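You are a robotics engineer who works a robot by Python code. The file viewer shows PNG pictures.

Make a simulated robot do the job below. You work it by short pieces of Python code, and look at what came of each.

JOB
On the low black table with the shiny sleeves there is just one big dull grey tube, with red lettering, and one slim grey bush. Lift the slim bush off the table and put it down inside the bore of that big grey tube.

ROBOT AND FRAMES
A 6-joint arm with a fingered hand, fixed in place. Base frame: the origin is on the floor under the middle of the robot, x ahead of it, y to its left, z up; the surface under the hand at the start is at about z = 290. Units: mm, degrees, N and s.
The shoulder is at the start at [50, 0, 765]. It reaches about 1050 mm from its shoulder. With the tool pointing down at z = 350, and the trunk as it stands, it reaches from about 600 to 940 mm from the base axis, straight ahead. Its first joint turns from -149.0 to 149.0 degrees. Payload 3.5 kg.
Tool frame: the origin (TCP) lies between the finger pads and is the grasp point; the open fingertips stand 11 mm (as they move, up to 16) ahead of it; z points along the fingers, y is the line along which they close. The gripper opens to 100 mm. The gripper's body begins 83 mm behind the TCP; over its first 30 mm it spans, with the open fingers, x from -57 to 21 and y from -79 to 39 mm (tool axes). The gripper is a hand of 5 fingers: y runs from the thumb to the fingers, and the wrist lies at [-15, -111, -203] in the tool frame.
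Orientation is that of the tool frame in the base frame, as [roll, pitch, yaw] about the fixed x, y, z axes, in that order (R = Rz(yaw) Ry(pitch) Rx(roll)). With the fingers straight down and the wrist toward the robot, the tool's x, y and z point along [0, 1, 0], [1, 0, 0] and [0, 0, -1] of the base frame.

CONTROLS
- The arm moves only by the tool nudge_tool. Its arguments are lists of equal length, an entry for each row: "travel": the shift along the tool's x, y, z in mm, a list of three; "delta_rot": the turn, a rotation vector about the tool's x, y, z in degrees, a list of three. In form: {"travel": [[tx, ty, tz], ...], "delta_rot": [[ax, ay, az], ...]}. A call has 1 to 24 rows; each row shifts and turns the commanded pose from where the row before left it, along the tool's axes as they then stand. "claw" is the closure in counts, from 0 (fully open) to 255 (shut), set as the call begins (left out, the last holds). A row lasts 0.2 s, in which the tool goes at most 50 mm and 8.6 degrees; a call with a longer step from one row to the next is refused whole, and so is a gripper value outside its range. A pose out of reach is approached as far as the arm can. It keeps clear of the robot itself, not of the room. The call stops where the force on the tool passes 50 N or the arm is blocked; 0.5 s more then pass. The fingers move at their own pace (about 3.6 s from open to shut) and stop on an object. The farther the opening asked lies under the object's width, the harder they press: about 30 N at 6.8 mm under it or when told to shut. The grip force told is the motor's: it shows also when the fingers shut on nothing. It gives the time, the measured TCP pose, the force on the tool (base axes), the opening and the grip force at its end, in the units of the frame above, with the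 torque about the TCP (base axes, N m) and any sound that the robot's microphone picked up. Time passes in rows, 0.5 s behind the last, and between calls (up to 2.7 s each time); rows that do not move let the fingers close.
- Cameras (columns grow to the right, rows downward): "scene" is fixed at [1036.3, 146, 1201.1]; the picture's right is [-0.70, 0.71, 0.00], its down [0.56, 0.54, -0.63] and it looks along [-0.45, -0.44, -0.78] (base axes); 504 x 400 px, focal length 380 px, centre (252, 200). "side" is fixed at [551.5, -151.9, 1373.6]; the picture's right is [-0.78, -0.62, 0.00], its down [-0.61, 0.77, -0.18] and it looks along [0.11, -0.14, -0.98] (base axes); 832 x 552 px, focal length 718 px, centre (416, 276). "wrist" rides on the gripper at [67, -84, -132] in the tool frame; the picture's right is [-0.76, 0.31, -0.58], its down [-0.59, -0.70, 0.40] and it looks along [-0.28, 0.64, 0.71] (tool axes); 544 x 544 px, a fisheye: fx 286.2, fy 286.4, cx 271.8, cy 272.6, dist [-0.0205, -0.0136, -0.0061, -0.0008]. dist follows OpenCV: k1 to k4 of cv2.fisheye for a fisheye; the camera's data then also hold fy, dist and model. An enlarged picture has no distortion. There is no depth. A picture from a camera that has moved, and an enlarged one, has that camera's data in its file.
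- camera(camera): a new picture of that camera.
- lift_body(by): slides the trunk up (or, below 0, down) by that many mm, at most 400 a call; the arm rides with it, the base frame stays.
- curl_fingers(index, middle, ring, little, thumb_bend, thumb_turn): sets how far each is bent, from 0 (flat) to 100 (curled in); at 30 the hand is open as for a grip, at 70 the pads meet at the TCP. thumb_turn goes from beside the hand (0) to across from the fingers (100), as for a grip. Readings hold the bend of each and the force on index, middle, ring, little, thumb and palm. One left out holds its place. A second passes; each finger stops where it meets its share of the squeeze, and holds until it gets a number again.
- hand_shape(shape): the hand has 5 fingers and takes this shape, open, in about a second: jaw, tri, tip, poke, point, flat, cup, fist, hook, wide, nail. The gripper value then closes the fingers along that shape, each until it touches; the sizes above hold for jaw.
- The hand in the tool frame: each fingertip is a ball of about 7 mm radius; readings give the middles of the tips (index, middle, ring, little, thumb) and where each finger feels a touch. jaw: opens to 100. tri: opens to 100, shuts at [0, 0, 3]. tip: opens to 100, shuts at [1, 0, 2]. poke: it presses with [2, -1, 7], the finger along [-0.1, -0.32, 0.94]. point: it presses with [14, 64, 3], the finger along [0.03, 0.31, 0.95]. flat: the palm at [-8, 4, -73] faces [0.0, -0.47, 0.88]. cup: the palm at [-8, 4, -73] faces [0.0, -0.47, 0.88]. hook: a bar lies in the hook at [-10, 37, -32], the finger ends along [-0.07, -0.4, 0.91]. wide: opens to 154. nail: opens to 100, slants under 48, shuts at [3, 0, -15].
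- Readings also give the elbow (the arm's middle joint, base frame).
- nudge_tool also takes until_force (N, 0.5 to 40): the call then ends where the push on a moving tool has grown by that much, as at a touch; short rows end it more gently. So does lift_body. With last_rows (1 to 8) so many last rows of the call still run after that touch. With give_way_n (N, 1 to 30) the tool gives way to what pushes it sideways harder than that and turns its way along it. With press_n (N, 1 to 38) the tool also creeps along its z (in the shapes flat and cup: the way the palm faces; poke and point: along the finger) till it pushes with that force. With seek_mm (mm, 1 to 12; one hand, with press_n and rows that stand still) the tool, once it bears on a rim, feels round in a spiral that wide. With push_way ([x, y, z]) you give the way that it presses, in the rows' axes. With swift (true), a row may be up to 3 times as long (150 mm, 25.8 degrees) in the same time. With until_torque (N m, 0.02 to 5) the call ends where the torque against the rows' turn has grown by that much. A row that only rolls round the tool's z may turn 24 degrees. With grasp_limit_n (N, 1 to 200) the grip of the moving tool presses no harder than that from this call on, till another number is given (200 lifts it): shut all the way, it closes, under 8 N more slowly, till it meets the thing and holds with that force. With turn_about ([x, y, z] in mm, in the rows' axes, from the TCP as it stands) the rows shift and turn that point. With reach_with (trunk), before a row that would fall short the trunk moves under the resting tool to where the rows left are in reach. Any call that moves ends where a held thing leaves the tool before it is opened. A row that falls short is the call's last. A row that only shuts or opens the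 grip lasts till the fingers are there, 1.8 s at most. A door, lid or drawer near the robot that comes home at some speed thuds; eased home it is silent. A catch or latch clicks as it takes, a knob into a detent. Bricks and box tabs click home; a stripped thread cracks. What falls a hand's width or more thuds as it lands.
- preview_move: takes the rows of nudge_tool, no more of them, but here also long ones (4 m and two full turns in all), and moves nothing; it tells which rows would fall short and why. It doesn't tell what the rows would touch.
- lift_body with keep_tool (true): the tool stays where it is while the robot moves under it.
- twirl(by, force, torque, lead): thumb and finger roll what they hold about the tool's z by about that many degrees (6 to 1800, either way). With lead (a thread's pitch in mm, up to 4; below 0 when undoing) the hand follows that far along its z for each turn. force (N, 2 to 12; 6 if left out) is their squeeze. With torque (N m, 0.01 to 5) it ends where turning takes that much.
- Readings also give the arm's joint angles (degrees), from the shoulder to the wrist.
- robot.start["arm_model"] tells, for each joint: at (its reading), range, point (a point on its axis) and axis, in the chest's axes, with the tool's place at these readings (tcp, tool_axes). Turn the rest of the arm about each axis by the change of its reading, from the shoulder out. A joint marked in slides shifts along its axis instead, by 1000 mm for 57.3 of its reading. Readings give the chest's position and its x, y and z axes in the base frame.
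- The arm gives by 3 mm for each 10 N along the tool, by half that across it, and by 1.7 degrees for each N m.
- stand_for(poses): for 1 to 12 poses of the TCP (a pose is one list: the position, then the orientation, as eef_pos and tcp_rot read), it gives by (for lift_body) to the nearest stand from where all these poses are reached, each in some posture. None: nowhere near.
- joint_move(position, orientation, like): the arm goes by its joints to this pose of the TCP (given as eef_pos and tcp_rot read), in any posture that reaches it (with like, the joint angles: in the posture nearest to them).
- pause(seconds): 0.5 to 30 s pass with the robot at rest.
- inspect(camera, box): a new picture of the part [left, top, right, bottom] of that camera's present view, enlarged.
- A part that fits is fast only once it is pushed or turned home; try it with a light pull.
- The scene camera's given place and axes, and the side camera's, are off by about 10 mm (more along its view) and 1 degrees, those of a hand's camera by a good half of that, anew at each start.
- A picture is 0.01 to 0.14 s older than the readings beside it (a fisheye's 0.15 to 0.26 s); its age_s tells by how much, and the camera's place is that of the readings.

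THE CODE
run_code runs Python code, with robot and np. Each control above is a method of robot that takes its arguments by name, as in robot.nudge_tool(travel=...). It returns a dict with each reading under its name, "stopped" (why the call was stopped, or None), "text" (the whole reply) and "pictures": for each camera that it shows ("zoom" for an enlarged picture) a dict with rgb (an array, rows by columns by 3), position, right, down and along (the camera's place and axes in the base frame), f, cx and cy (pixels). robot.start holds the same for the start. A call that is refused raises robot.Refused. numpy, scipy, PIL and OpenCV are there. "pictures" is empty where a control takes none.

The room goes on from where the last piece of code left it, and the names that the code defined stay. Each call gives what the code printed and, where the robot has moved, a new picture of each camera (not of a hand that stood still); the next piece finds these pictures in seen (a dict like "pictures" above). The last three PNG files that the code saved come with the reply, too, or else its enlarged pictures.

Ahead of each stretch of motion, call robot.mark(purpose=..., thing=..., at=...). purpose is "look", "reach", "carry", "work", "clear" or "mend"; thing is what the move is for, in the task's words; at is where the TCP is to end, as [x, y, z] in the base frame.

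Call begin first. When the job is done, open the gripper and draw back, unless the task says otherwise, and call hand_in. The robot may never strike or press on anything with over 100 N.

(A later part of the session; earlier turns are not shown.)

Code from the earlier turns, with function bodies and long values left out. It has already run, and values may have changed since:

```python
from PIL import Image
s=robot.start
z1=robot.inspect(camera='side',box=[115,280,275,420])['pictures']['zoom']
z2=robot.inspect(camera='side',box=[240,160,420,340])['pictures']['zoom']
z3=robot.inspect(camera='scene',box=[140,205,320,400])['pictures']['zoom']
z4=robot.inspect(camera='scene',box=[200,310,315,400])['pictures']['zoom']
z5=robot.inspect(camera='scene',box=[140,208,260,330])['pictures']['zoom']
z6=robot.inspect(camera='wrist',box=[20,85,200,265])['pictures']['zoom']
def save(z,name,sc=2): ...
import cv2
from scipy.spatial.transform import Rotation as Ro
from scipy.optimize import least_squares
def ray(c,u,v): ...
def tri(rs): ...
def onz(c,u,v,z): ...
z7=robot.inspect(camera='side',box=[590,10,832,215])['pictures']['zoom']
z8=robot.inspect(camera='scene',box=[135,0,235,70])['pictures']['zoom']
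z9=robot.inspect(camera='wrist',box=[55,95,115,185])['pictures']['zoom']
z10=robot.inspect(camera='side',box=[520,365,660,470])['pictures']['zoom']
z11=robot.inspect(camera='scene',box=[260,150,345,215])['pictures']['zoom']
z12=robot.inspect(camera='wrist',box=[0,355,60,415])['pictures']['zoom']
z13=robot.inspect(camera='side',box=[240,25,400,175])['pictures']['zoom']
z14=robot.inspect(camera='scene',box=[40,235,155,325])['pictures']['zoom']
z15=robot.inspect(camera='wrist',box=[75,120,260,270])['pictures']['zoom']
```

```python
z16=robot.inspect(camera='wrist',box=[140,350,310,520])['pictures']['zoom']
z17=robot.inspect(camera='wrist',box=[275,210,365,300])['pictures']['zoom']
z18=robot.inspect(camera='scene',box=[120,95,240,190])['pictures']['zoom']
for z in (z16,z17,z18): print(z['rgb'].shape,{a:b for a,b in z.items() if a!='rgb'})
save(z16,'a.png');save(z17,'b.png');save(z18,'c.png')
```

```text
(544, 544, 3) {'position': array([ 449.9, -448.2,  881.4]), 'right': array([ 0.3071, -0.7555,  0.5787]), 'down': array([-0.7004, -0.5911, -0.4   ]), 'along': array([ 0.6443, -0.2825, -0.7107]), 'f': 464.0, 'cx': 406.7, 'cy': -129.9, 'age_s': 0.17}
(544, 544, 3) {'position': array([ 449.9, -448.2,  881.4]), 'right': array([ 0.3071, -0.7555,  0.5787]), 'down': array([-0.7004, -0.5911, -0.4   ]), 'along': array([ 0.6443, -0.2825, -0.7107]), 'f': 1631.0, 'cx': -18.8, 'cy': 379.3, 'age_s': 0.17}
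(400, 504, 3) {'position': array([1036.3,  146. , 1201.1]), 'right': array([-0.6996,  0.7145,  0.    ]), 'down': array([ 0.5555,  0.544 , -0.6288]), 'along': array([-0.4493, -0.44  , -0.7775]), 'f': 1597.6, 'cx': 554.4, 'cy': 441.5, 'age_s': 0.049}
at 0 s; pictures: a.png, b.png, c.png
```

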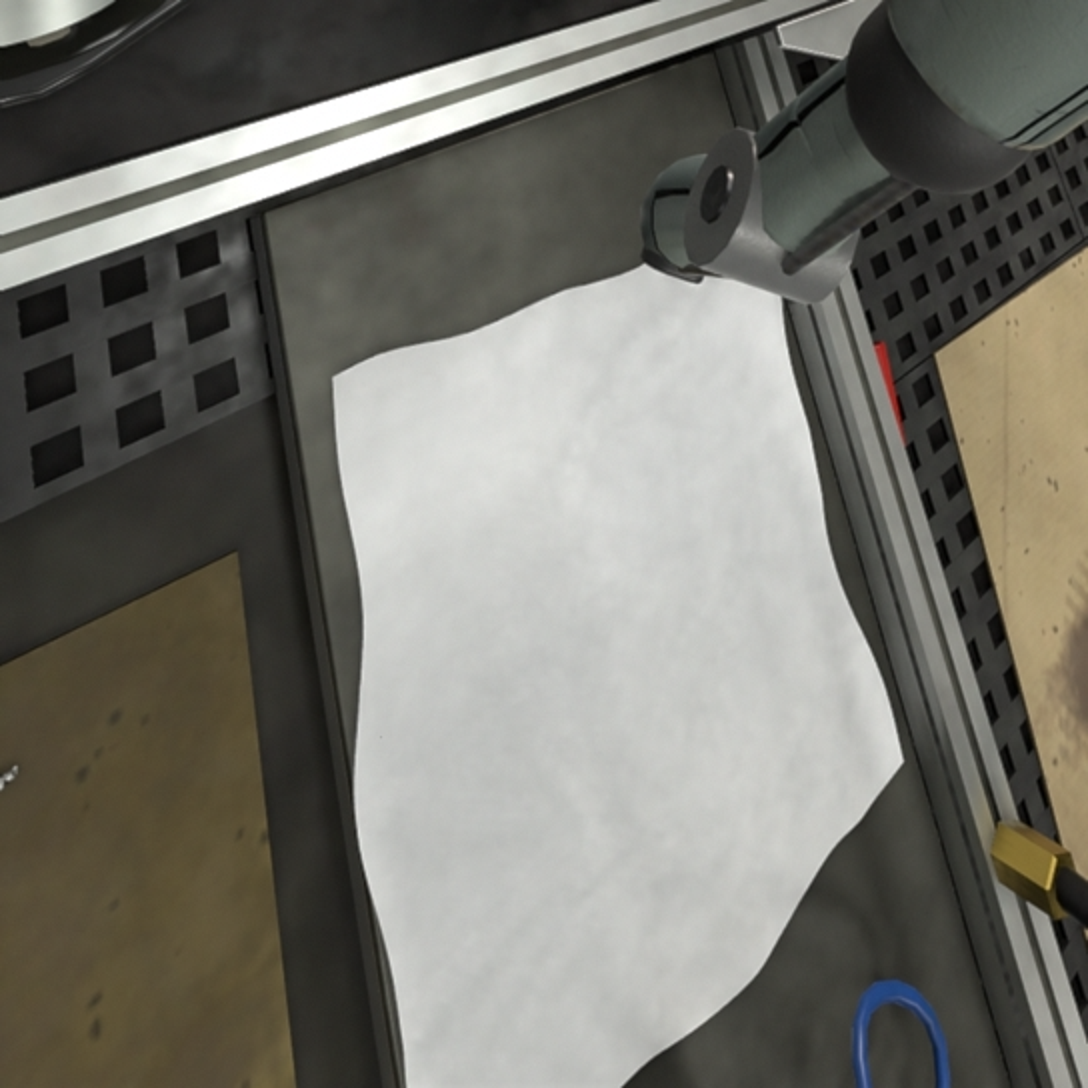

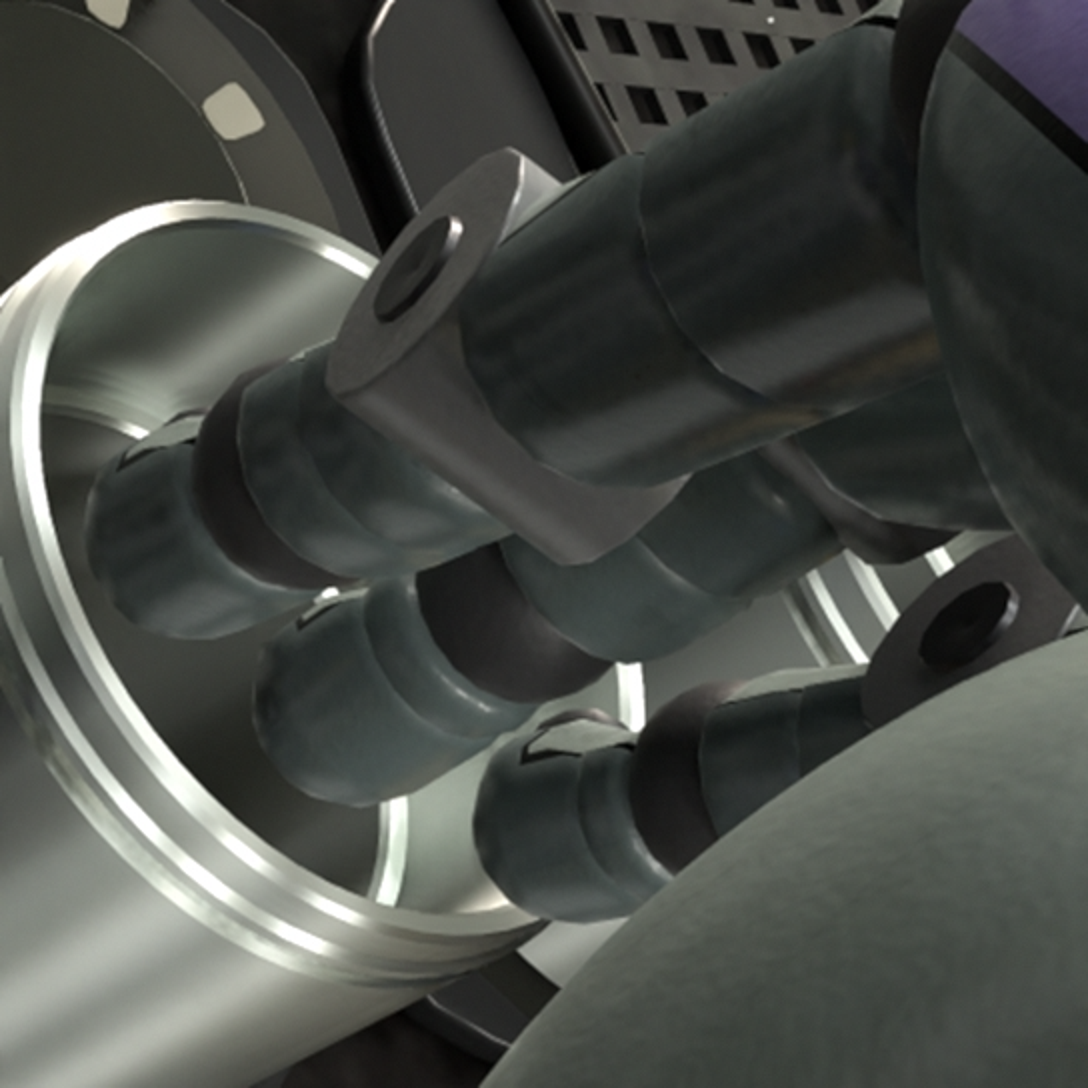

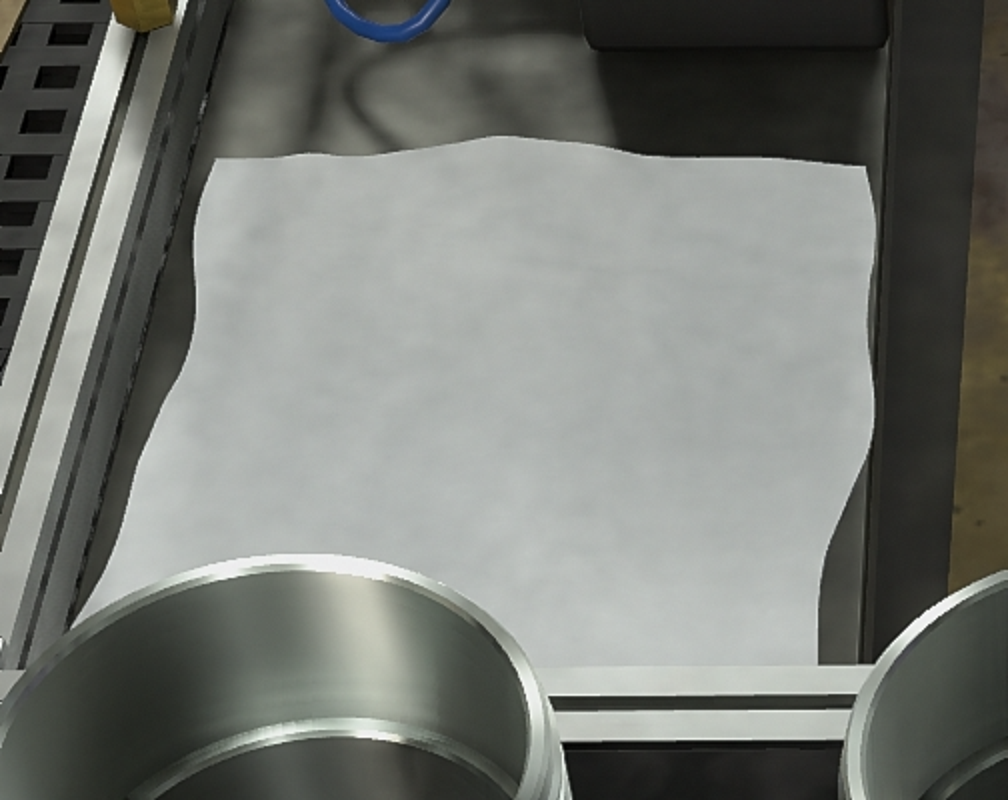

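```python
def Rm(rpy): return Ro.from_euler('xyz',rpy,degrees=True).as_matrix()
R0=Rm(s['tcp_rot']);p0=np.array(s['eef_pos'])
for z in (z1,z2,z7,z10,z13): z['cam']=0
for z in (z3,z4,z5,z8,z11,z14,z18): z['cam']=1
for z in (z6,z9,z12,z15,z16,z17): z['cam']=2
def H(z,u,v): return (z,u/2,v/2)
feats=[
 ('pad',[(z1,478,102),H(z4,187,427),H(z9,821,790)]),
 ('pad',[(z1,347,124),H(z4,192,637)]),
 ('pad',[(z1,543,501),H(z4,780,360),H(z9,244,819)]),
 ('pad',[(z1,317,506),H(z4,771,712),H(z9,273,630)]),
 ('pad',[(z1,644,241),H(z9,647,988)]),
 ('pad',[(z1,652,327),H(z9,515,972)]),
 ('dot',[(z1,520,249),H(z9,640,874)]),
 ('pad',[(z13,481,429),H(z14,809,333),H(z15,769,713)]),
 ('pad',[(z13,325,429),H(z14,742,543),H(z15,836,671)]),
 ('pad',[(z13,226,318),H(z15,915,692)]),
 ('pad',[(z13,240,190),H(z14,310,641),H(z15,972,742)]),
 ('pad',[(z13,323,112),H(z14,234,511),H(z15,992,824)]),
 ('pad',[(z13,474,102),H(z14,306,303)]),
 ('pad',[(z13,588,216),H(z14,544,173)]),
 ('pad',[(z13,592,295),H(z14,661,177)]),
 ('dot',[(z13,480,208),H(z14,479,295)]),
 ('dot',[(z2,489,251),H(z5,482,387)]),
 ('scr',[(z10,420,131),H(z11,331,330),H(z12,541,176)]),
 ('scr',[(z10,466,420),H(z11,630,328),H(z12,274,262)]),
 ('scr',[(z10,340,435),H(z11,646,429),H(z12,283,181)]),
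 ('scr',[(z10,296,146),H(z12,541,108)]),
 ('scr',[(z10,310,241),H(z11,442,430),H(z12,464,130)]),
 ('x',[H(z7,1089,784),H(z8,861,228),H(z16,716,193)]),
 ('x',[H(z7,590,415),H(z8,522,326),H(z17,417,268)]),
 ('x',[H(z7,581,265),H(z8,400,308)]),
 ('x',[H(z16,903,761),H(z18,216,158)]),
]
ft=np.array(s['fingertips'])@R0.T+p0
known=[(ft[0],[H(z17,190,540),H(z8,472,503),H(z7,487,430)]),(ft[1],[H(z17,352,708),H(z8,410,497),H(z7,525,352)]),(ft[2],[H(z17,570,828)]),(ft[4],[H(z7,1045,790),H(z8,832,320),H(z16,695,215)])]
def camadj(c,C):
    d=C[c['cam']]
    A=np.array([c['right'],c['down'],c['along']]).T
    return np.array(c['position'])+A@d[:3],A@Ro.from_rotvec(np.radians(d[3:])).as_matrix()
def proj(c,C,P):
    o,A=camadj(c,C);q=(np.atleast_2d(P)-o)@A
    return np.c_[c['cx']+c['f']*q[:,0]/q[:,2],c['cy']+c['f']*q[:,1]/q[:,2]]
def ray2(c,C,u,v):
    o,A=camadj(c,C);d=A@np.array([(u-c['cx'])/c['f'],(v-c['cy'])/c['f'],1]);return o,d/np.linalg.norm(d)
def BA(feats,known,verbose=True):
    X0=np.array([tri([ray(*o) for o in ob])[0] for _,ob in feats])
    def res(x):
        C=x[:18].reshape(3,6);zs=dict(zip(('pad','dot','scr'),x[18:21]));X=x[21:].reshape(-1,3)
        r=list((C/np.array([[8,8,14,.8,.8,.8]]*2+[[4,4,7,.5,.5,.5]])).ravel())
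        for (k,ob),P in zip(feats,X):
            for c,u,v in ob:
                o,d=ray2(c,C,u,v);r+=list(np.cross(P-o,d)/0.6)
            if k in zs: r.append((P[2]-zs[k])/0.4)
        for P,ob in known:
            for c,u,v in ob:
                o,d=ray2(c,C,u,v);r+=list(np.cross(P-o,d)/1.5)
        return np.array(r)
    sol=least_squares(res,np.r_[np.zeros(18),300,305,300,X0.ravel()],loss='soft_l1')
    x=sol.x;C=x[:18].reshape(3,6)
    cov=np.linalg.inv(sol.jac.T@sol.jac)
    if verbose:
        print(C.round(2),x[18:21].round(1),sol.cost,np.sqrt(np.diag(cov))[21:24].round(1))
        for (k,ob) in feats: print(k,tri([ray2(c,C,u,v) for c,u,v in ob]))
        for P,ob in known: print(P.round(1),[round(float(np.linalg.norm(np.cross(P-ray2(c,C,u,v)[0],ray2(c,C,u,v)[1]))),1) for c,u,v in ob])
    return C,x
C,x=BA(feats,known)
print('bush top',tri([ray2(z1,C,280,269),ray2(z4,C,495/2,299/2),ray2(z9,C,506/2,331/2)]))
print('tube top',tri([ray2(z2,C,385,225),ray2(z5,C,484/2,272/2)]))
```

```text
[[ 1.8905e+02 -1.8402e+02  6.4383e+02  1.5000e-01  5.0000e-02  4.2000e-01]
 [-1.5163e+02 -3.1146e+02  8.1265e+02  6.1000e-01  5.5000e-01  4.1000e-01]
 [ 1.4090e+01 -5.1300e+00  1.9330e+02  1.6000e-01 -1.4000e-01 -2.0000e-02]] [733.5 733.5 733.2] 562.0184085145107 [3.9 5.  5.3]
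pad (array([ 598.7, -497.5,  734.5]), [0.4, 0.3, 0.4])
pad (array([ 600. , -496.4,  733.4]), [0.0, 0.0])
pad (array([ 594.5, -494.2,  733.2]), [0.1, 0.1, 0.2])
pad (array([ 596.8, -492.3,  733.2]), [0.1, 0.1, 0.2])
pad (array([ 595.7, -497.7,  733.2]), [0.1, 0.1])
pad (array([ 594.8, -496.8,  733.2]), [0.1, 0.1])
dot (array([ 596.9, -496.5,  733.4]), [0.1, 0.1])
pad (array([ 599.2, -508.4,  735.2]), [0.7, 0.4, 0.5])
pad (array([ 601.3, -507.8,  734.5]), [0.5, 0.5, 0.8])
pad (array([ 604. , -509.2,  733.5]), [0.8, 0.8])
pad (array([ 605.1, -511. ,  732.5]), [0.6, 0.4, 0.8])
pad (array([ 604.9, -513.1,  731.5]), [0.8, 0.4, 0.5])
pad (array([ 602.8, -513.6,  733.4]), [0.0, 0.0])
pad (array([ 600.2, -513.2,  733.4]), [0.0, 0.0])
pad (array([ 599.3, -512.2,  733.4]), [0.0, 0.0])
dot (array([ 601.5, -512.2,  733.6]), [0.0, 0.0])
dot (array([ 594.8, -505.4,  733.6]), [0.0, 0.0])
scr (array([ 579.7, -506.9,  733.2]), [0.0, 0.0, 0.0])
scr (array([ 577.7, -504.9,  733.2]), [0.0, 0.0, 0.0])
scr (array([ 578.6, -504. ,  733.1]), [0.0, 0.0, 0.0])
scr (array([ 580.6, -506. ,  733.3]), [0.0, 0.0])
scr (array([ 580. , -505.4,  733.2]), [0.0, 0.0, 0.0])
x (array([ 583.6, -512.6,  750.3]), [0.2, 0.0, 0.2])
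x (array([ 587.3, -512.4,  750.9]), [0.2, 0.1, 0.2])
x (array([ 587.8, -513.2,  751.1]), [0.1, 0.1])
x (array([ 580.1, -535.7,  726.8]), [0.2, 0.2])
[ 590.5 -509.7  747.4] [3.8, 3.9, 4.7]
[ 593.2 -526.8  744.3] [10.0, 12.1, 10.1]
[ 592.5 -543.5  748.1] [25.1]
[ 477.  -515.2  744.3] [105.5, 83.6, 105.2]
bush top (array([ 597.4, -495.2,  739.1]), [0.1, 0.1, 0.3])
tube top (array([ 595.3, -504. ,  738.7]), [0.0, 0.0])
at 0 s; pictures: none, as the robot has not moved
```

```python
np.set_printoptions(suppress=True,linewidth=160)
def BA(feats,known,verbose=True):
    X0=np.array([tri([ray(*o) for o in ob])[0] for _,ob in feats])
    def res(x):
        C=x[:18].reshape(3,6);zs=dict(zip(('pad','dot','scr'),x[18:21]));X=x[21:].reshape(-1,3)
        r=list((C/np.array([[8,8,14,.8,.8,.8]]*2+[[4,4,7,.5,.5,.5]])).ravel())
        for (k,ob),P,P0 in zip(feats,X,X0):
            for c,u,v in ob:
                o,d=ray2(c,C,u,v);r+=list(np.cross(P-o,d)/np.linalg.norm(P-o)*np.linalg.norm(P0-c['position'])/0.6)
            if k in zs: r.append((P[2]-zs[k])/0.4)
        for P,ob in known:
            for c,u,v in ob:
                o,d=ray2(c,C,u,v);r+=list(np.cross(P-o,d)/1.5)
        return np.array(r)
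    sol=least_squares(res,np.r_[np.zeros(18),300,305,300,X0.ravel()])
    x=sol.x;C=x[:18].reshape(3,6)
    cov=np.linalg.inv(sol.jac.T@sol.jac)
    if verbose:
        print(C.round(2),x[18:21].round(1),sol.cost,np.sqrt(np.diag(cov))[21:24].round(1))
        for (k,ob) in feats: print(k,tri([ray2(c,C,u,v) for c,u,v in ob]))
        for P,ob in known: print(P.round(1),[round(float(np.linalg.norm(np.cross(P-ray2(c,C,u,v)[0],ray2(c,C,u,v)[1]))),1) for c,u,v in ob])
    return C,x
C,x=BA(feats,known)
print('bush top',tri([ray2(z1,C,280,269),ray2(z4,C,495/2,299/2),ray2(z9,C,506/2,331/2)]))
print('tube top',tri([ray2(z2,C,385,225),ray2(z5,C,484/2,272/2)]))
```

```text
[[ 39.34  23.16  45.78   4.8   -2.43   2.12]
 [  3.   -88.48  67.9   -5.07  -2.36   3.17]
 [ -4.45  14.99  29.73   3.11   1.67   1.56]] [356.1 355.5 300.3] 9969.987422166285 [3.8 3.6 3.7]
pad (array([ 906.1, -130.2,  383.7]), [10.1, 7.7, 8.9])
pad (array([ 944.5, -103.1,  355.6]), [1.4, 1.4])
pad (array([801.8, -42.3, 341.4]), [4.4, 0.0, 4.4])
pad (array([862.8,   6.8, 345.2]), [5.3, 0.4, 5.7])
pad (array([ 831.2, -133.1,  345.5]), [4.4, 4.4])
pad (array([ 810. , -111.4,  342.6]), [4.3, 4.3])
dot (array([ 862.1, -104.5,  352.5]), [5.0, 5.0])
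pad (array([ 913.5, -410.6,  404.3]), [19.0, 11.9, 14.4])
pad (array([ 971.4, -396.1,  388. ]), [11.2, 10.3, 16.5])
pad (array([1048.2, -431.6,  355.9]), [15.2, 15.2])
pad (array([1076.3, -481.1,  338.8]), [11.6, 6.7, 11.5])
pad (array([1073.4, -536.1,  312.9]), [18.0, 9.9, 12.7])
pad (array([1015.1, -552.1,  359.8]), [0.6, 0.6])
pad (array([ 946.3, -539.9,  353.4]), [1.2, 1.2])
pad (array([ 923.7, -513.3,  352. ]), [0.9, 0.9])
dot (array([ 980.2, -513.4,  364.4]), [0.7, 0.7])
dot (array([ 808. , -331.6,  351.7]), [0.3, 0.3])
scr (array([ 422.5, -365.1,  302. ]), [3.5, 0.7, 2.9])
scr (array([ 370.3, -311.1,  295.7]), [2.9, 0.9, 2.3])
scr (array([ 394.1, -288. ,  298.4]), [2.3, 0.7, 1.9])
scr (array([ 446.2, -341.7,  309.1]), [2.7, 2.7])
scr (array([ 429.1, -323.9,  303. ]), [2.8, 0.7, 2.2])
x (array([ 482.8, -501.9,  766.8]), [4.6, 1.8, 4.4])
x (array([ 569.7, -501.1,  783.8]), [2.7, 3.2, 2.4])
x (array([ 586. , -514.7,  793.8]), [0.9, 0.9])
x (array([  442. , -1124.9,   109. ]), [1.4, 1.4])
[ 590.5 -509.7  747.4] [3.0, 8.7, 2.5]
[ 593.2 -526.8  744.3] [2.3, 7.7, 2.2]
[ 592.5 -543.5  748.1] [3.2]
[ 477.  -515.2  744.3] [7.5, 8.0, 14.0]
bush top (array([861.6, -69.8, 500.8]), [5.2, 2.6, 3.9])
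tube top (array([ 805.3, -291.8,  495.6]), [0.7, 0.7])
at 0 s; pictures: none, as the robot has not moved
```

```python
feats[7]=('pad',[(z13,481,429),H(z14,809,333)])
feats[8]=('pad',[(z13,325,429),H(z14,742,543),H(z15,769,713)])
feats[9]=('pad',[(z13,226,318),H(z15,836,671)])
feats[10]=('pad',[(z13,240,190),H(z14,310,641),H(z15,915,692)])
feats[11]=('pad',[(z13,323,112),H(z14,234,511),H(z15,972,742)])
feats[12]=('pad',[(z13,474,102),H(z14,306,303),H(z15,992,824)])
C,x=BA(feats,known)
print('bush top',tri([ray2(z1,C,280,269),ray2(z4,C,495/2,299/2),ray2(z9,C,506/2,331/2)]))
print('tube top',tri([ray2(z2,C,385,225),ray2(z5,C,484/2,272/2)]))
```

```text
[[-3.97 -5.5   9.16  0.81  1.03 -0.02]
 [-5.6  14.63 25.67  0.73  0.12  0.1 ]
 [-1.32  1.2  -1.4  -1.14 -0.14 -0.72]] [290.1 294.3 289. ] 951.8107413868199 [3.7 3.6 3.9]
pad (array([887.3, -96.2, 319.1]), [11.3, 6.8, 6.8])
pad (array([921.7, -64.5, 286.3]), [0.5, 0.5])
pad (array([769.4,  -4.3, 284.4]), [0.9, 1.0, 0.9])
pad (array([834.5,  49.3, 282.3]), [1.3, 1.0, 0.9])
pad (array([ 804.4, -101. ,  283.9]), [0.0, 0.0])
pad (array([780.8, -77.9, 282.9]), [0.1, 0.1])
dot (array([838. , -69.7, 288.2]), [0.2, 0.2])
pad (array([ 904.6, -424. ,  289.9]), [0.1, 0.1])
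pad (array([ 956.8, -382.8,  287.9]), [0.6, 0.5, 0.4])
pad (array([1025. , -395.6,  285.3]), [0.3, 0.3])
pad (array([1057.3, -444.3,  287. ]), [0.7, 0.3, 0.5])
pad (array([1052.7, -495.2,  288.5]), [0.4, 0.6, 0.7])
pad (array([1003.5, -539.8,  289.2]), [0.4, 0.7, 1.0])
pad (array([ 930. , -528.5,  290.9]), [0.3, 0.3])
pad (array([ 905.6, -501.1,  291.1]), [0.0, 0.0])
dot (array([ 966.8, -500.1,  297.5]), [0.0, 0.0])
dot (array([ 779.8, -312.2,  297.8]), [0.0, 0.0])
scr (array([ 362.6, -357.5,  289.3]), [0.5, 0.4, 0.2])
scr (array([ 306.2, -300.5,  289.6]), [0.4, 0.4, 0.1])
scr (array([ 331.3, -275.4,  288.5]), [0.4, 0.3, 0.1])
scr (array([ 387.9, -332. ,  288.4]), [0.2, 0.2])
scr (array([ 369.2, -313.3,  288.9]), [0.4, 0.4, 0.1])
x (array([ 476.2, -506.1,  769.7]), [0.8, 0.4, 0.6])
x (array([ 576.6, -498.8,  785.4]), [0.6, 0.1, 0.6])
x (array([ 592.6, -518.3,  788.1]), [0.1, 0.1])
x (array([  358.8, -1203. ,    80. ]), [0.3, 0.3])
[ 590.5 -509.7  747.4] [0.2, 2.1, 1.1]
[ 593.2 -526.8  744.3] [1.0, 1.3, 0.4]
[ 592.5 -543.5  748.1] [0.5]
[ 477.  -515.2  744.3] [1.0, 1.7, 2.5]
bush top (array([851.8, -30.1, 448.4]), [0.9, 0.8, 0.6])
tube top (array([ 792.5, -272. ,  441.4]), [0.1, 0.1])
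at 0 s; pictures: none, as the robot has not moved
```

```python
feats[0]=('pad',[(z1,478,102),H(z4,187,427)])
feats[1]=('pad',[(z1,347,124),H(z4,192,637),H(z9,821,790)])
C,x=BA(feats,known)
print('bush top',tri([ray2(z1,C,280,269),ray2(z4,C,495/2,299/2),ray2(z9,C,506/2,331/2)]))
print('tube top',tri([ray2(z2,C,385,225),ray2(z5,C,484/2,272/2)]))
```

```text
[[ 4.72 -5.97 -5.11  0.59 -0.07  0.13]
 [-6.24  4.72  5.24 -0.33  0.32  0.04]
 [-0.38  4.38 -4.98 -0.15 -0.36  0.13]] [289.6 296.4 283.4] 11.046425598314956 [3.8 3.7 3.9]
pad (array([899.4, -88.5, 289.2]), [0.0, 0.0])
pad (array([933.4, -50.4, 289.8]), [0.1, 0.1, 0.0])
pad (array([778.8,  11.1, 289.5]), [0.1, 0.2, 0.2])
pad (array([844.8,  65.5, 289.3]), [0.2, 0.2, 0.2])
pad (array([813. , -87.6, 290.3]), [0.0, 0.0])
pad (array([789.2, -64.3, 289.4]), [0.1, 0.1])
dot (array([846.9, -56. , 295.8]), [0.1, 0.1])
pad (array([ 915.8, -415.1,  289.1]), [0.2, 0.2])
pad (array([ 968.7, -372.6,  289.8]), [0.1, 0.3, 0.2])
pad (array([1036.5, -385.5,  289.6]), [0.4, 0.4])
pad (array([1070.6, -434.8,  289.5]), [0.2, 0.1, 0.3])
pad (array([1065.8, -486.5,  290.1]), [0.3, 0.6, 0.8])
pad (array([1016. , -531.8,  289.3]), [0.2, 0.7, 0.9])
pad (array([ 941.5, -520.9,  289.2]), [0.3, 0.3])
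pad (array([ 916.8, -493.2,  289.4]), [0.0, 0.0])
dot (array([ 978.8, -492.2,  296.7]), [0.1, 0.1])
dot (array([ 789.1, -302. ,  296.8]), [0.1, 0.1])
scr (array([ 366. , -347.4,  283.2]), [0.1, 0.0, 0.1])
scr (array([ 308.7, -289.6,  283.5]), [0.1, 0.1, 0.1])
scr (array([ 334.1, -264.1,  283.1]), [0.1, 0.1, 0.0])
scr (array([ 391.8, -321.7,  284.5]), [0.1, 0.1])
scr (array([ 372.6, -302.6,  283.5]), [0.0, 0.1, 0.1])
x (array([ 474.6, -506.6,  768.6]), [0.3, 0.1, 0.2])
x (array([ 576.6, -499.3,  786.1]), [0.1, 0.2, 0.2])
x (array([ 593. , -518.7,  789. ]), [0.2, 0.2])
x (array([  367. , -1193.9,    64.1]), [0.0, 0.0])
[ 590.5 -509.7  747.4] [0.9, 1.5, 1.4]
[ 593.2 -526.8  744.3] [0.8, 0.8, 1.3]
[ 592.5 -543.5  748.1] [0.2]
[ 477.  -515.2  744.3] [0.2, 0.6, 1.3]
bush top (array([860.4, -17.6, 456.4]), [0.2, 0.2, 0.3])
tube top (array([ 800.2, -263.5,  442.9]), [0.1, 0.1])
at 0 s; pictures: none, as the robot has not moved
```

```python
def onz2(c,u,v,z):
    o,d=ray2(c,C,u,v);return o+d*(z-o[2])/d[2]
def fitcirc(obs,x0):
    def res(x): return [np.linalg.norm(onz2(c,u,v,x[2])[:2]-x[:2])-x[3] for c,u,v in obs]
    so=least_squares(res,x0);return so.x.round(1),np.round(so.fun,1)
bo=fitcirc([(z1,176,272),(z1,385,268),(z1,283,166),(z1,277,375),H(z4,338,300),H(z4,651,300),H(z4,495,143),H(z4,495,460),H(z9,335,275),H(z9,671,395),H(z9,410,231),H(z9,600,435)],[860,-17,456,33]);print('bush outer',bo)
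bi=fitcirc([(z1,213,271),(z1,348,268),(z1,283,200),(z1,277,337),H(z4,392,300),H(z4,596,300),H(z4,495,196),H(z4,495,404)],[860,-17,456,22]);print('bush inner',bi)
to=fitcirc([(z2,177,228),(z2,594,225),(z2,388,26),(z2,383,427),H(z5,222,300),H(z5,746,255),H(z5,510,54),H(z5,455,502),H(z15,201,495),H(z15,692,615),H(z15,370,373),H(z15,535,733)],[800,-263,443,88]);print('tube outer',to)
ti=fitcirc([(z2,212,228),(z2,556,225),(z2,388,57),(z2,383,394),H(z5,266,290),H(z5,705,255),H(z5,510,87),H(z5,465,460),H(z15,250,500),H(z15,661,600),H(z15,385,404),H(z15,530,701)],[800,-263,443,75]);print('tube inner',ti)
B=bo[0];T=to[0]
for c,u,v in [H(z4,488,651),H(z9,620,858),(z1,515,300),(z1,490,365),(z1,430,396)]:
    so=least_squares(lambda z:np.linalg.norm(onz2(c,u,v,z[0])[:2]-B[:2])-B[3],[290.]);print('bush bottom z',so.x)
disc=fitcirc([(z13,268,270),(z13,541,262),(z13,405,130),(z13,400,390),H(z14,301,480),H(z14,729,370),H(z14,580,220),H(z14,455,594)],[1000,-450,296,55]);print('disc',disc)
print([onz2(*o,296.5).round(1) for o in [(z2,305,300),(z2,430,183),H(z5,540,330)]])
def circ(cx,cy,z,r,n=90):
    a=np.linspace(0,2*np.pi,n);return np.c_[cx+r*np.cos(a),cy+r*np.sin(a),np.full(n,z)]
def overlay(c,curves,name,sc=2):
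    im=cv2.resize(c['rgb'],None,fx=sc,fy=sc,interpolation=cv2.INTER_CUBIC).copy()
    for P in curves:
        for u,v in proj(c,C,P)*sc:
            if abs(u)<1e4 and abs(v)<1e4: cv2.circle(im,(int(round(u)),int(round(v))),1,(255,0,0),-1)
    Image.fromarray(im).save(name)
cur=[circ(*B),circ(B[0],B[1],296.4,B[3]),circ(*T),circ(*ti[0]),circ(T[0],T[1],289.6,T[3]),circ(T[0],T[1],296.4,disc[0][3])]
overlay(z1,cur,'a.png',1);overlay(z2,cur,'b.png',1);overlay(z5,cur,'c.png')
```

```text
bush outer (array([860.3, -18.1, 456.1,  34.2]), array([-0. , -0.1, -0.5,  0.3, -0.2,  0. , -0.1, -0.2, -0.5,  0.5,  0.4,  0.3]))
bush inner (array([860.4, -18. , 456. ,  22.2]), array([-0.2, -0.2,  0.2,  0. , -0.1,  0.1,  0.1,  0.1]))
tube outer (array([ 799.3, -263.2,  448.4,   90.3]), array([ 0.1,  1.1, -0.2, -0.5, -0.1,  0.3, -0.5,  0. , -0.8, -0.4,  0.7,  0.2]))
tube inner (array([ 799.5, -263.2,  448.1,   75.4]), array([-0.2, -0.5,  0.4,  0.2, -0.2,  1.1, -0.3, -0.2, -0.3,  0.6, -0.3, -0.2]))
bush bottom z [294.38533128]
bush bottom z [297.13440927]
bush bottom z [299.79649935]
bush bottom z [298.57111903]
bush bottom z [293.78686624]
disc (array([ 989.7, -453.3,  297.1,   60.6]), array([-0.7, -0.7, -0. ,  0.7,  1. ,  0.3, -0.1, -0.5]))
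[array([ 845.9, -224.8,  296.5]), array([ 835.2, -310.8,  296.5]), array([ 755.4, -305.2,  296.5])]
at 0 s; pictures: a.png, b.png, c.png
```

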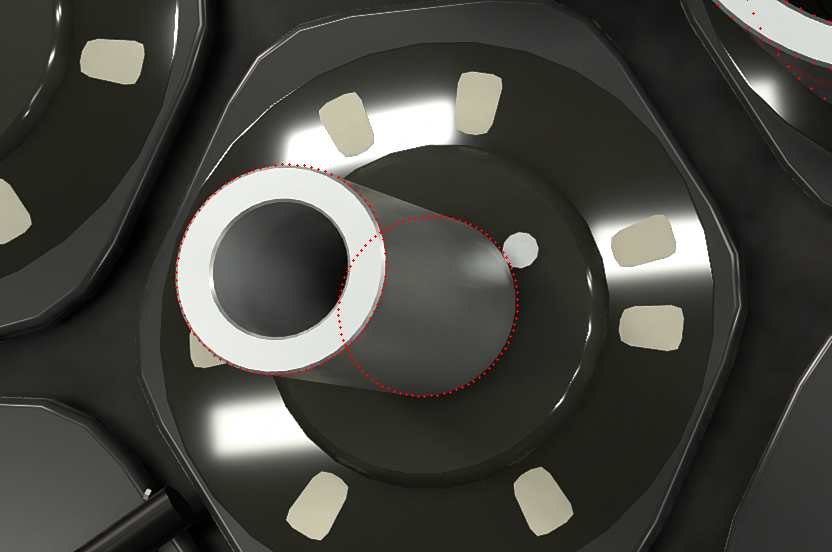

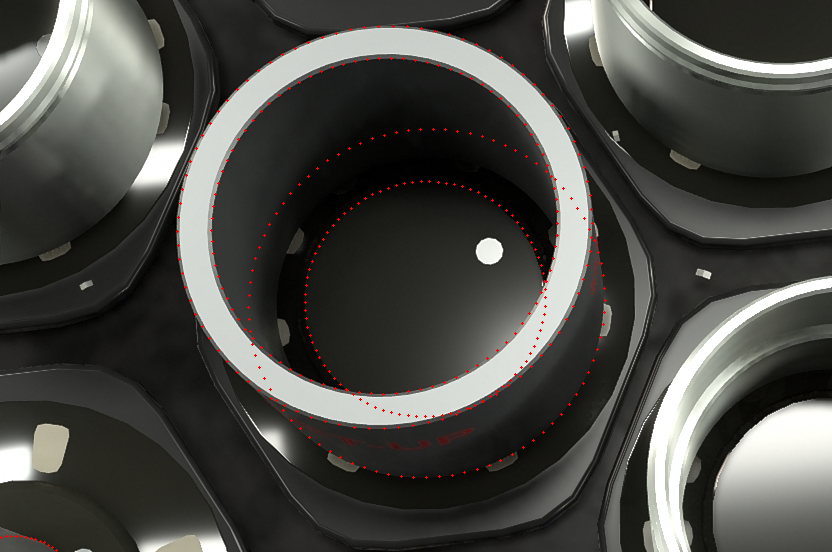

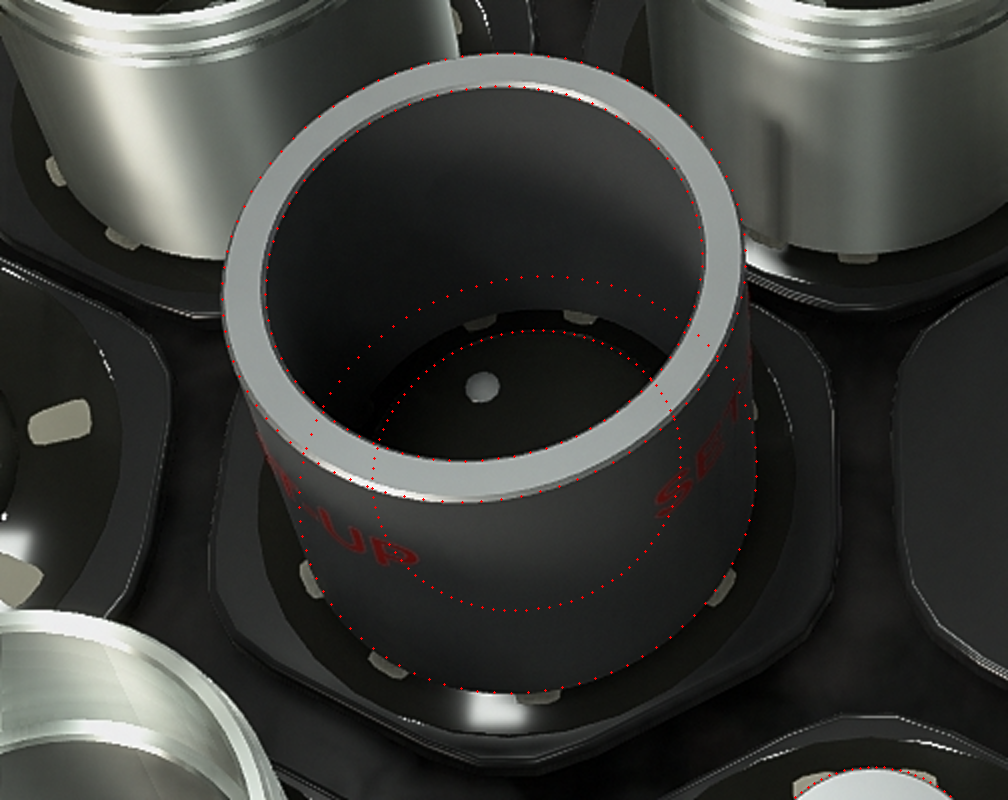

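```python
from scipy.spatial.transform import Slerp
for nm,a,b in [('iMCP',(757,325),(533,95)),('mMCP',(812,203),(450,70)),('iDIP',(535,412),(478,432)),('mDIP',(555,315),(400,428)),('tMCP',(1125,650),(787,105))]:
    P,e=tri([ray2(z7,C,a[0]/2,a[1]/2),ray2(z8,C,b[0]/2,b[1]/2)]);print(nm,((P-p0)@R0).round(1),e)
RD=Rm([180,0,90])
def bez(ctrl,n=400):
    t=np.linspace(0,1,n)[:,None];P=[np.array(c,float)[None,:]*np.ones_like(t) for c in ctrl]
    while len(P)>1: P=[(1-t)*a+t*b for a,b in zip(P[:-1],P[1:])]
    return P[0]
def resample(path,n,ramp=3):
    L=np.r_[0,np.cumsum(np.linalg.norm(np.diff(path,axis=0),axis=1))]
    w=np.array([min(1,(i+.7)/ramp,(n-i-.3)/ramp) for i in range(n)]);f=np.cumsum(w)/w.sum()
    return np.c_[[np.interp(f*L[-1],L,path[:,k]) for k in range(3)]].T,f
def rows(p,R,pts,f,Rend):
    sl=Slerp([0,1],Ro.from_matrix([R,Rend]));tr=[];dr=[]
    for q,ff in zip(pts,f):
        Rn=sl(min(ff,1)).as_matrix()
        tr.append((R.T@(q-p)).round(2).tolist());dr.append(np.degrees(Ro.from_matrix(R.T@Rn).as_rotvec()).round(3).tolist());p=q;R=Rn
    return dict(travel=tr,delta_rot=dr)
def show(r):
    print(r['text'])
print(robot.stand_for(poses=[[860,-13,433,180,0,90],[860,-13,625,180,0,90],[800,-258,625,180,0,90],[800,-258,430,180,0,90]])['text'])
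pre=np.array([860.5,-13,495.])
pts,f=resample(bez([p0,[780,-135,680],[860.5,-13,620],pre]),18)
mv=rows(p0,R0,pts,f,RD)
print(pts.round(0),np.linalg.norm(mv['travel'],axis=1).max())
print(robot.preview_move(**mv)['text'])
```

```text
iMCP [ 12.   28.4 -80.5] [0.1, 0.1]
mMCP [ -9.8  32.9 -80.2] [0.3, 0.3]
iDIP [  7.7  50.5 -15. ] [0.3, 0.3]
mDIP [-10.5  58.1 -12. ] [0.0, 0.0]
tMCP [  2.  -48.5 -49.6] [0.9, 0.9]
by: 0.0
[[ 541. -507.  746.]
 [ 554. -486.  742.]
 [ 576. -452.  736.]
 [ 600. -415.  729.]
 [ 624. -378.  721.]
 [ 648. -341.  713.]
 [ 672. -304.  704.]
 [ 696. -267.  695.]
 [ 719. -230.  684.]
 [ 743. -194.  672.]
 [ 766. -158.  659.]
 [ 789. -122.  643.]
 [ 811.  -88.  624.]
 [ 832.  -57.  599.]
 [ 849.  -31.  567.]
 [ 858.  -17.  531.]
 [ 860.  -13.  505.]
 [ 860.  -13.  495.]] 44.92447996360114
every row is in reach
fingertips at the last pose, as now bent (base frame): [[916.0, -6.0, 494.0], [918.0, -23.0, 490.0], [918.0, -40.0, 494.0], [914.0, -55.0, 515.0], [803.0, -12.0, 491.0]]
at 0 s; pictures: scene, wrist, side
```

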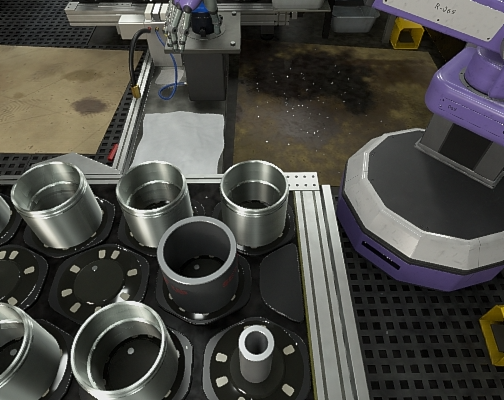

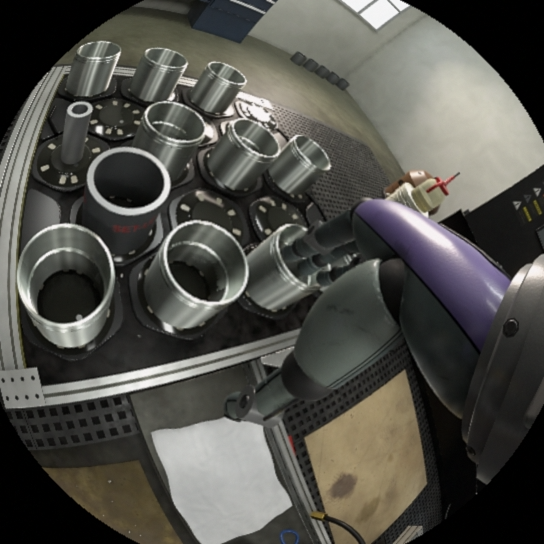

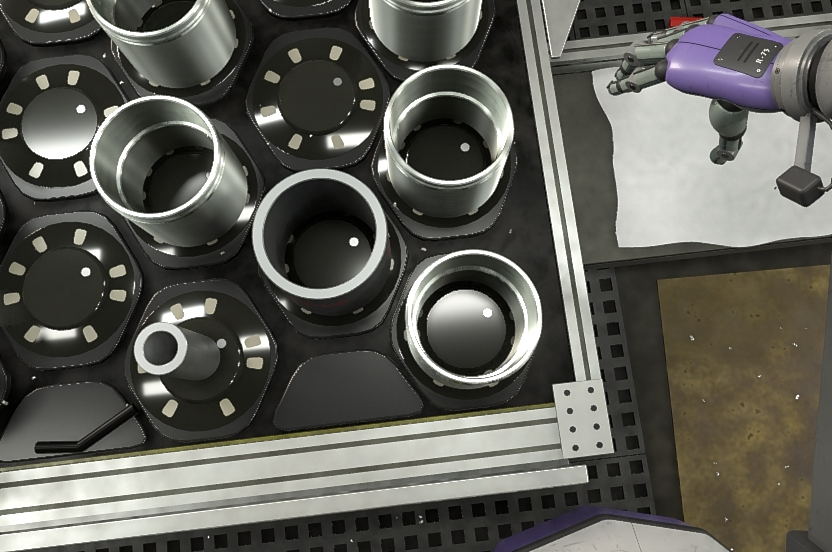

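```python
robot.mark(purpose='reach',thing='slim grey bush',at=[860.5,-13,432])
r=robot.nudge_tool(**mv);show(r)
```

```text
time: 4.8
eef_pos: [860.5, -11.8, 493.3]
tcp_rot: [179.8, 0.1, 90.1]
wrist_force: [0.2, 0.8, -0.4]
ft_torque: [0.0, 0.01, -0.01]
gripper_width: 99.7
grasp_force: 0.0
shape: jaw
bend: [30.0, 30.0, 30.0, 30.0, 30.0, 98.0]
finger forces: [0.0, 0.0, 0.0, 0.1, 0.0, 0.0]
fingertips: [[5.7, 55.4, 0.4], [-11.4, 58.1, 3.5], [-28.1, 57.3, -0.3], [-42.5, 52.8, -21.1], [0.6, -58.1, 3.3]]
joint angles: [2.1, 82.7, 0.0, 13.8, 1.8, -46.8, -3.1]
elbow: [666.3, -22.6, 686.6]
joints allow a turn about the tool's z of: [90.0, -70.0]
trunk travel left (down, up): [-260.0, 450.0]
chest position: [-15.9, 0.9, 770.2]
chest axes: [[0.9998, 0.0001, 0.0215], [-0.0001, 1.0, -0.0003], [-0.0215, 0.0003, 0.9998]]
at 5 s; pictures: scene, wrist, side
```

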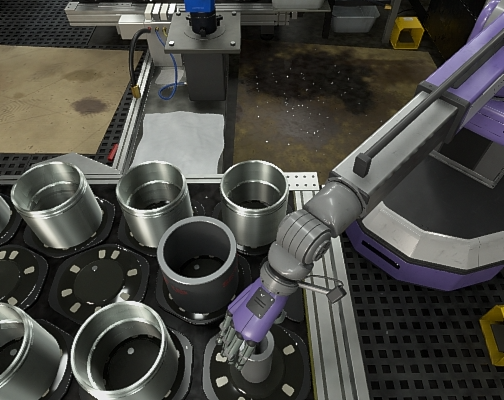

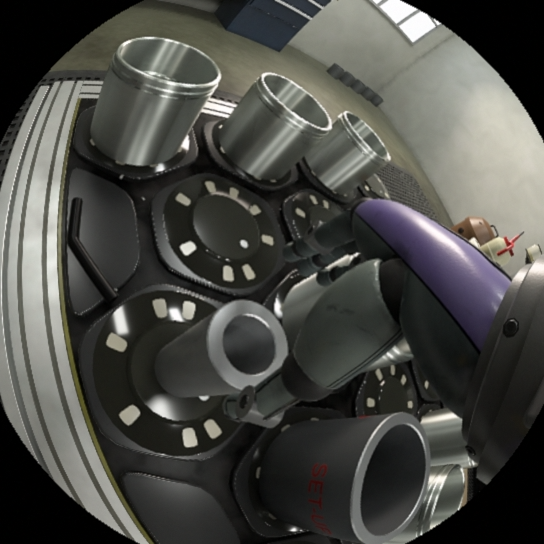

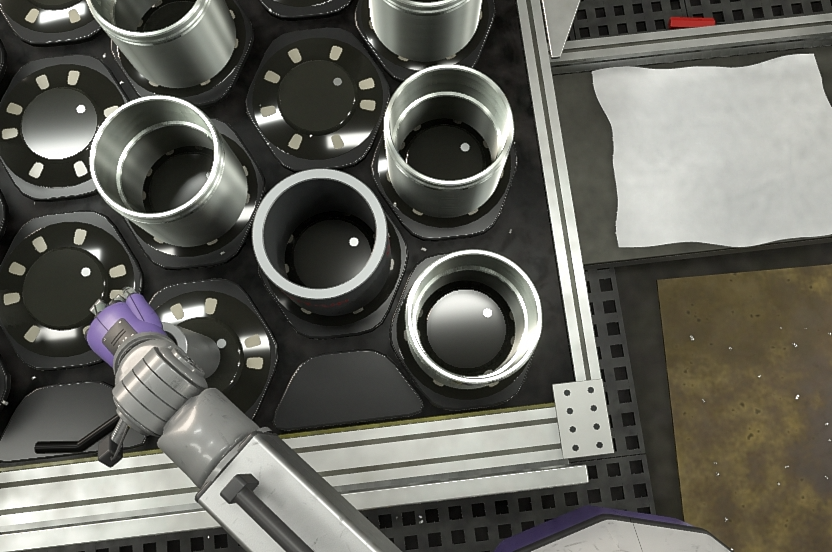

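```python
r1=r
w1=robot.inspect(camera='wrist',box=[100,270,300,455])['pictures']['zoom'];w1['cam']=2
s1=robot.inspect(camera='scene',box=[200,310,315,400])['pictures']['zoom'];s1['cam']=1
R1=Rm(r['tcp_rot']);p1=np.array(r['eef_pos'])
tips=np.array(r['fingertips'])@R1.T+p1
X=x[21:].reshape(-1,3)
pins=((X[22:25]-p0)@R0)@R1.T+p1
overlay(w1,cur+[circ(*bi[0]),tips,pins,X[:7]],'a.png');overlay(s1,cur+[tips,pins],'b.png')
```

```text
at 5 s; pictures: a.png, b.png
```

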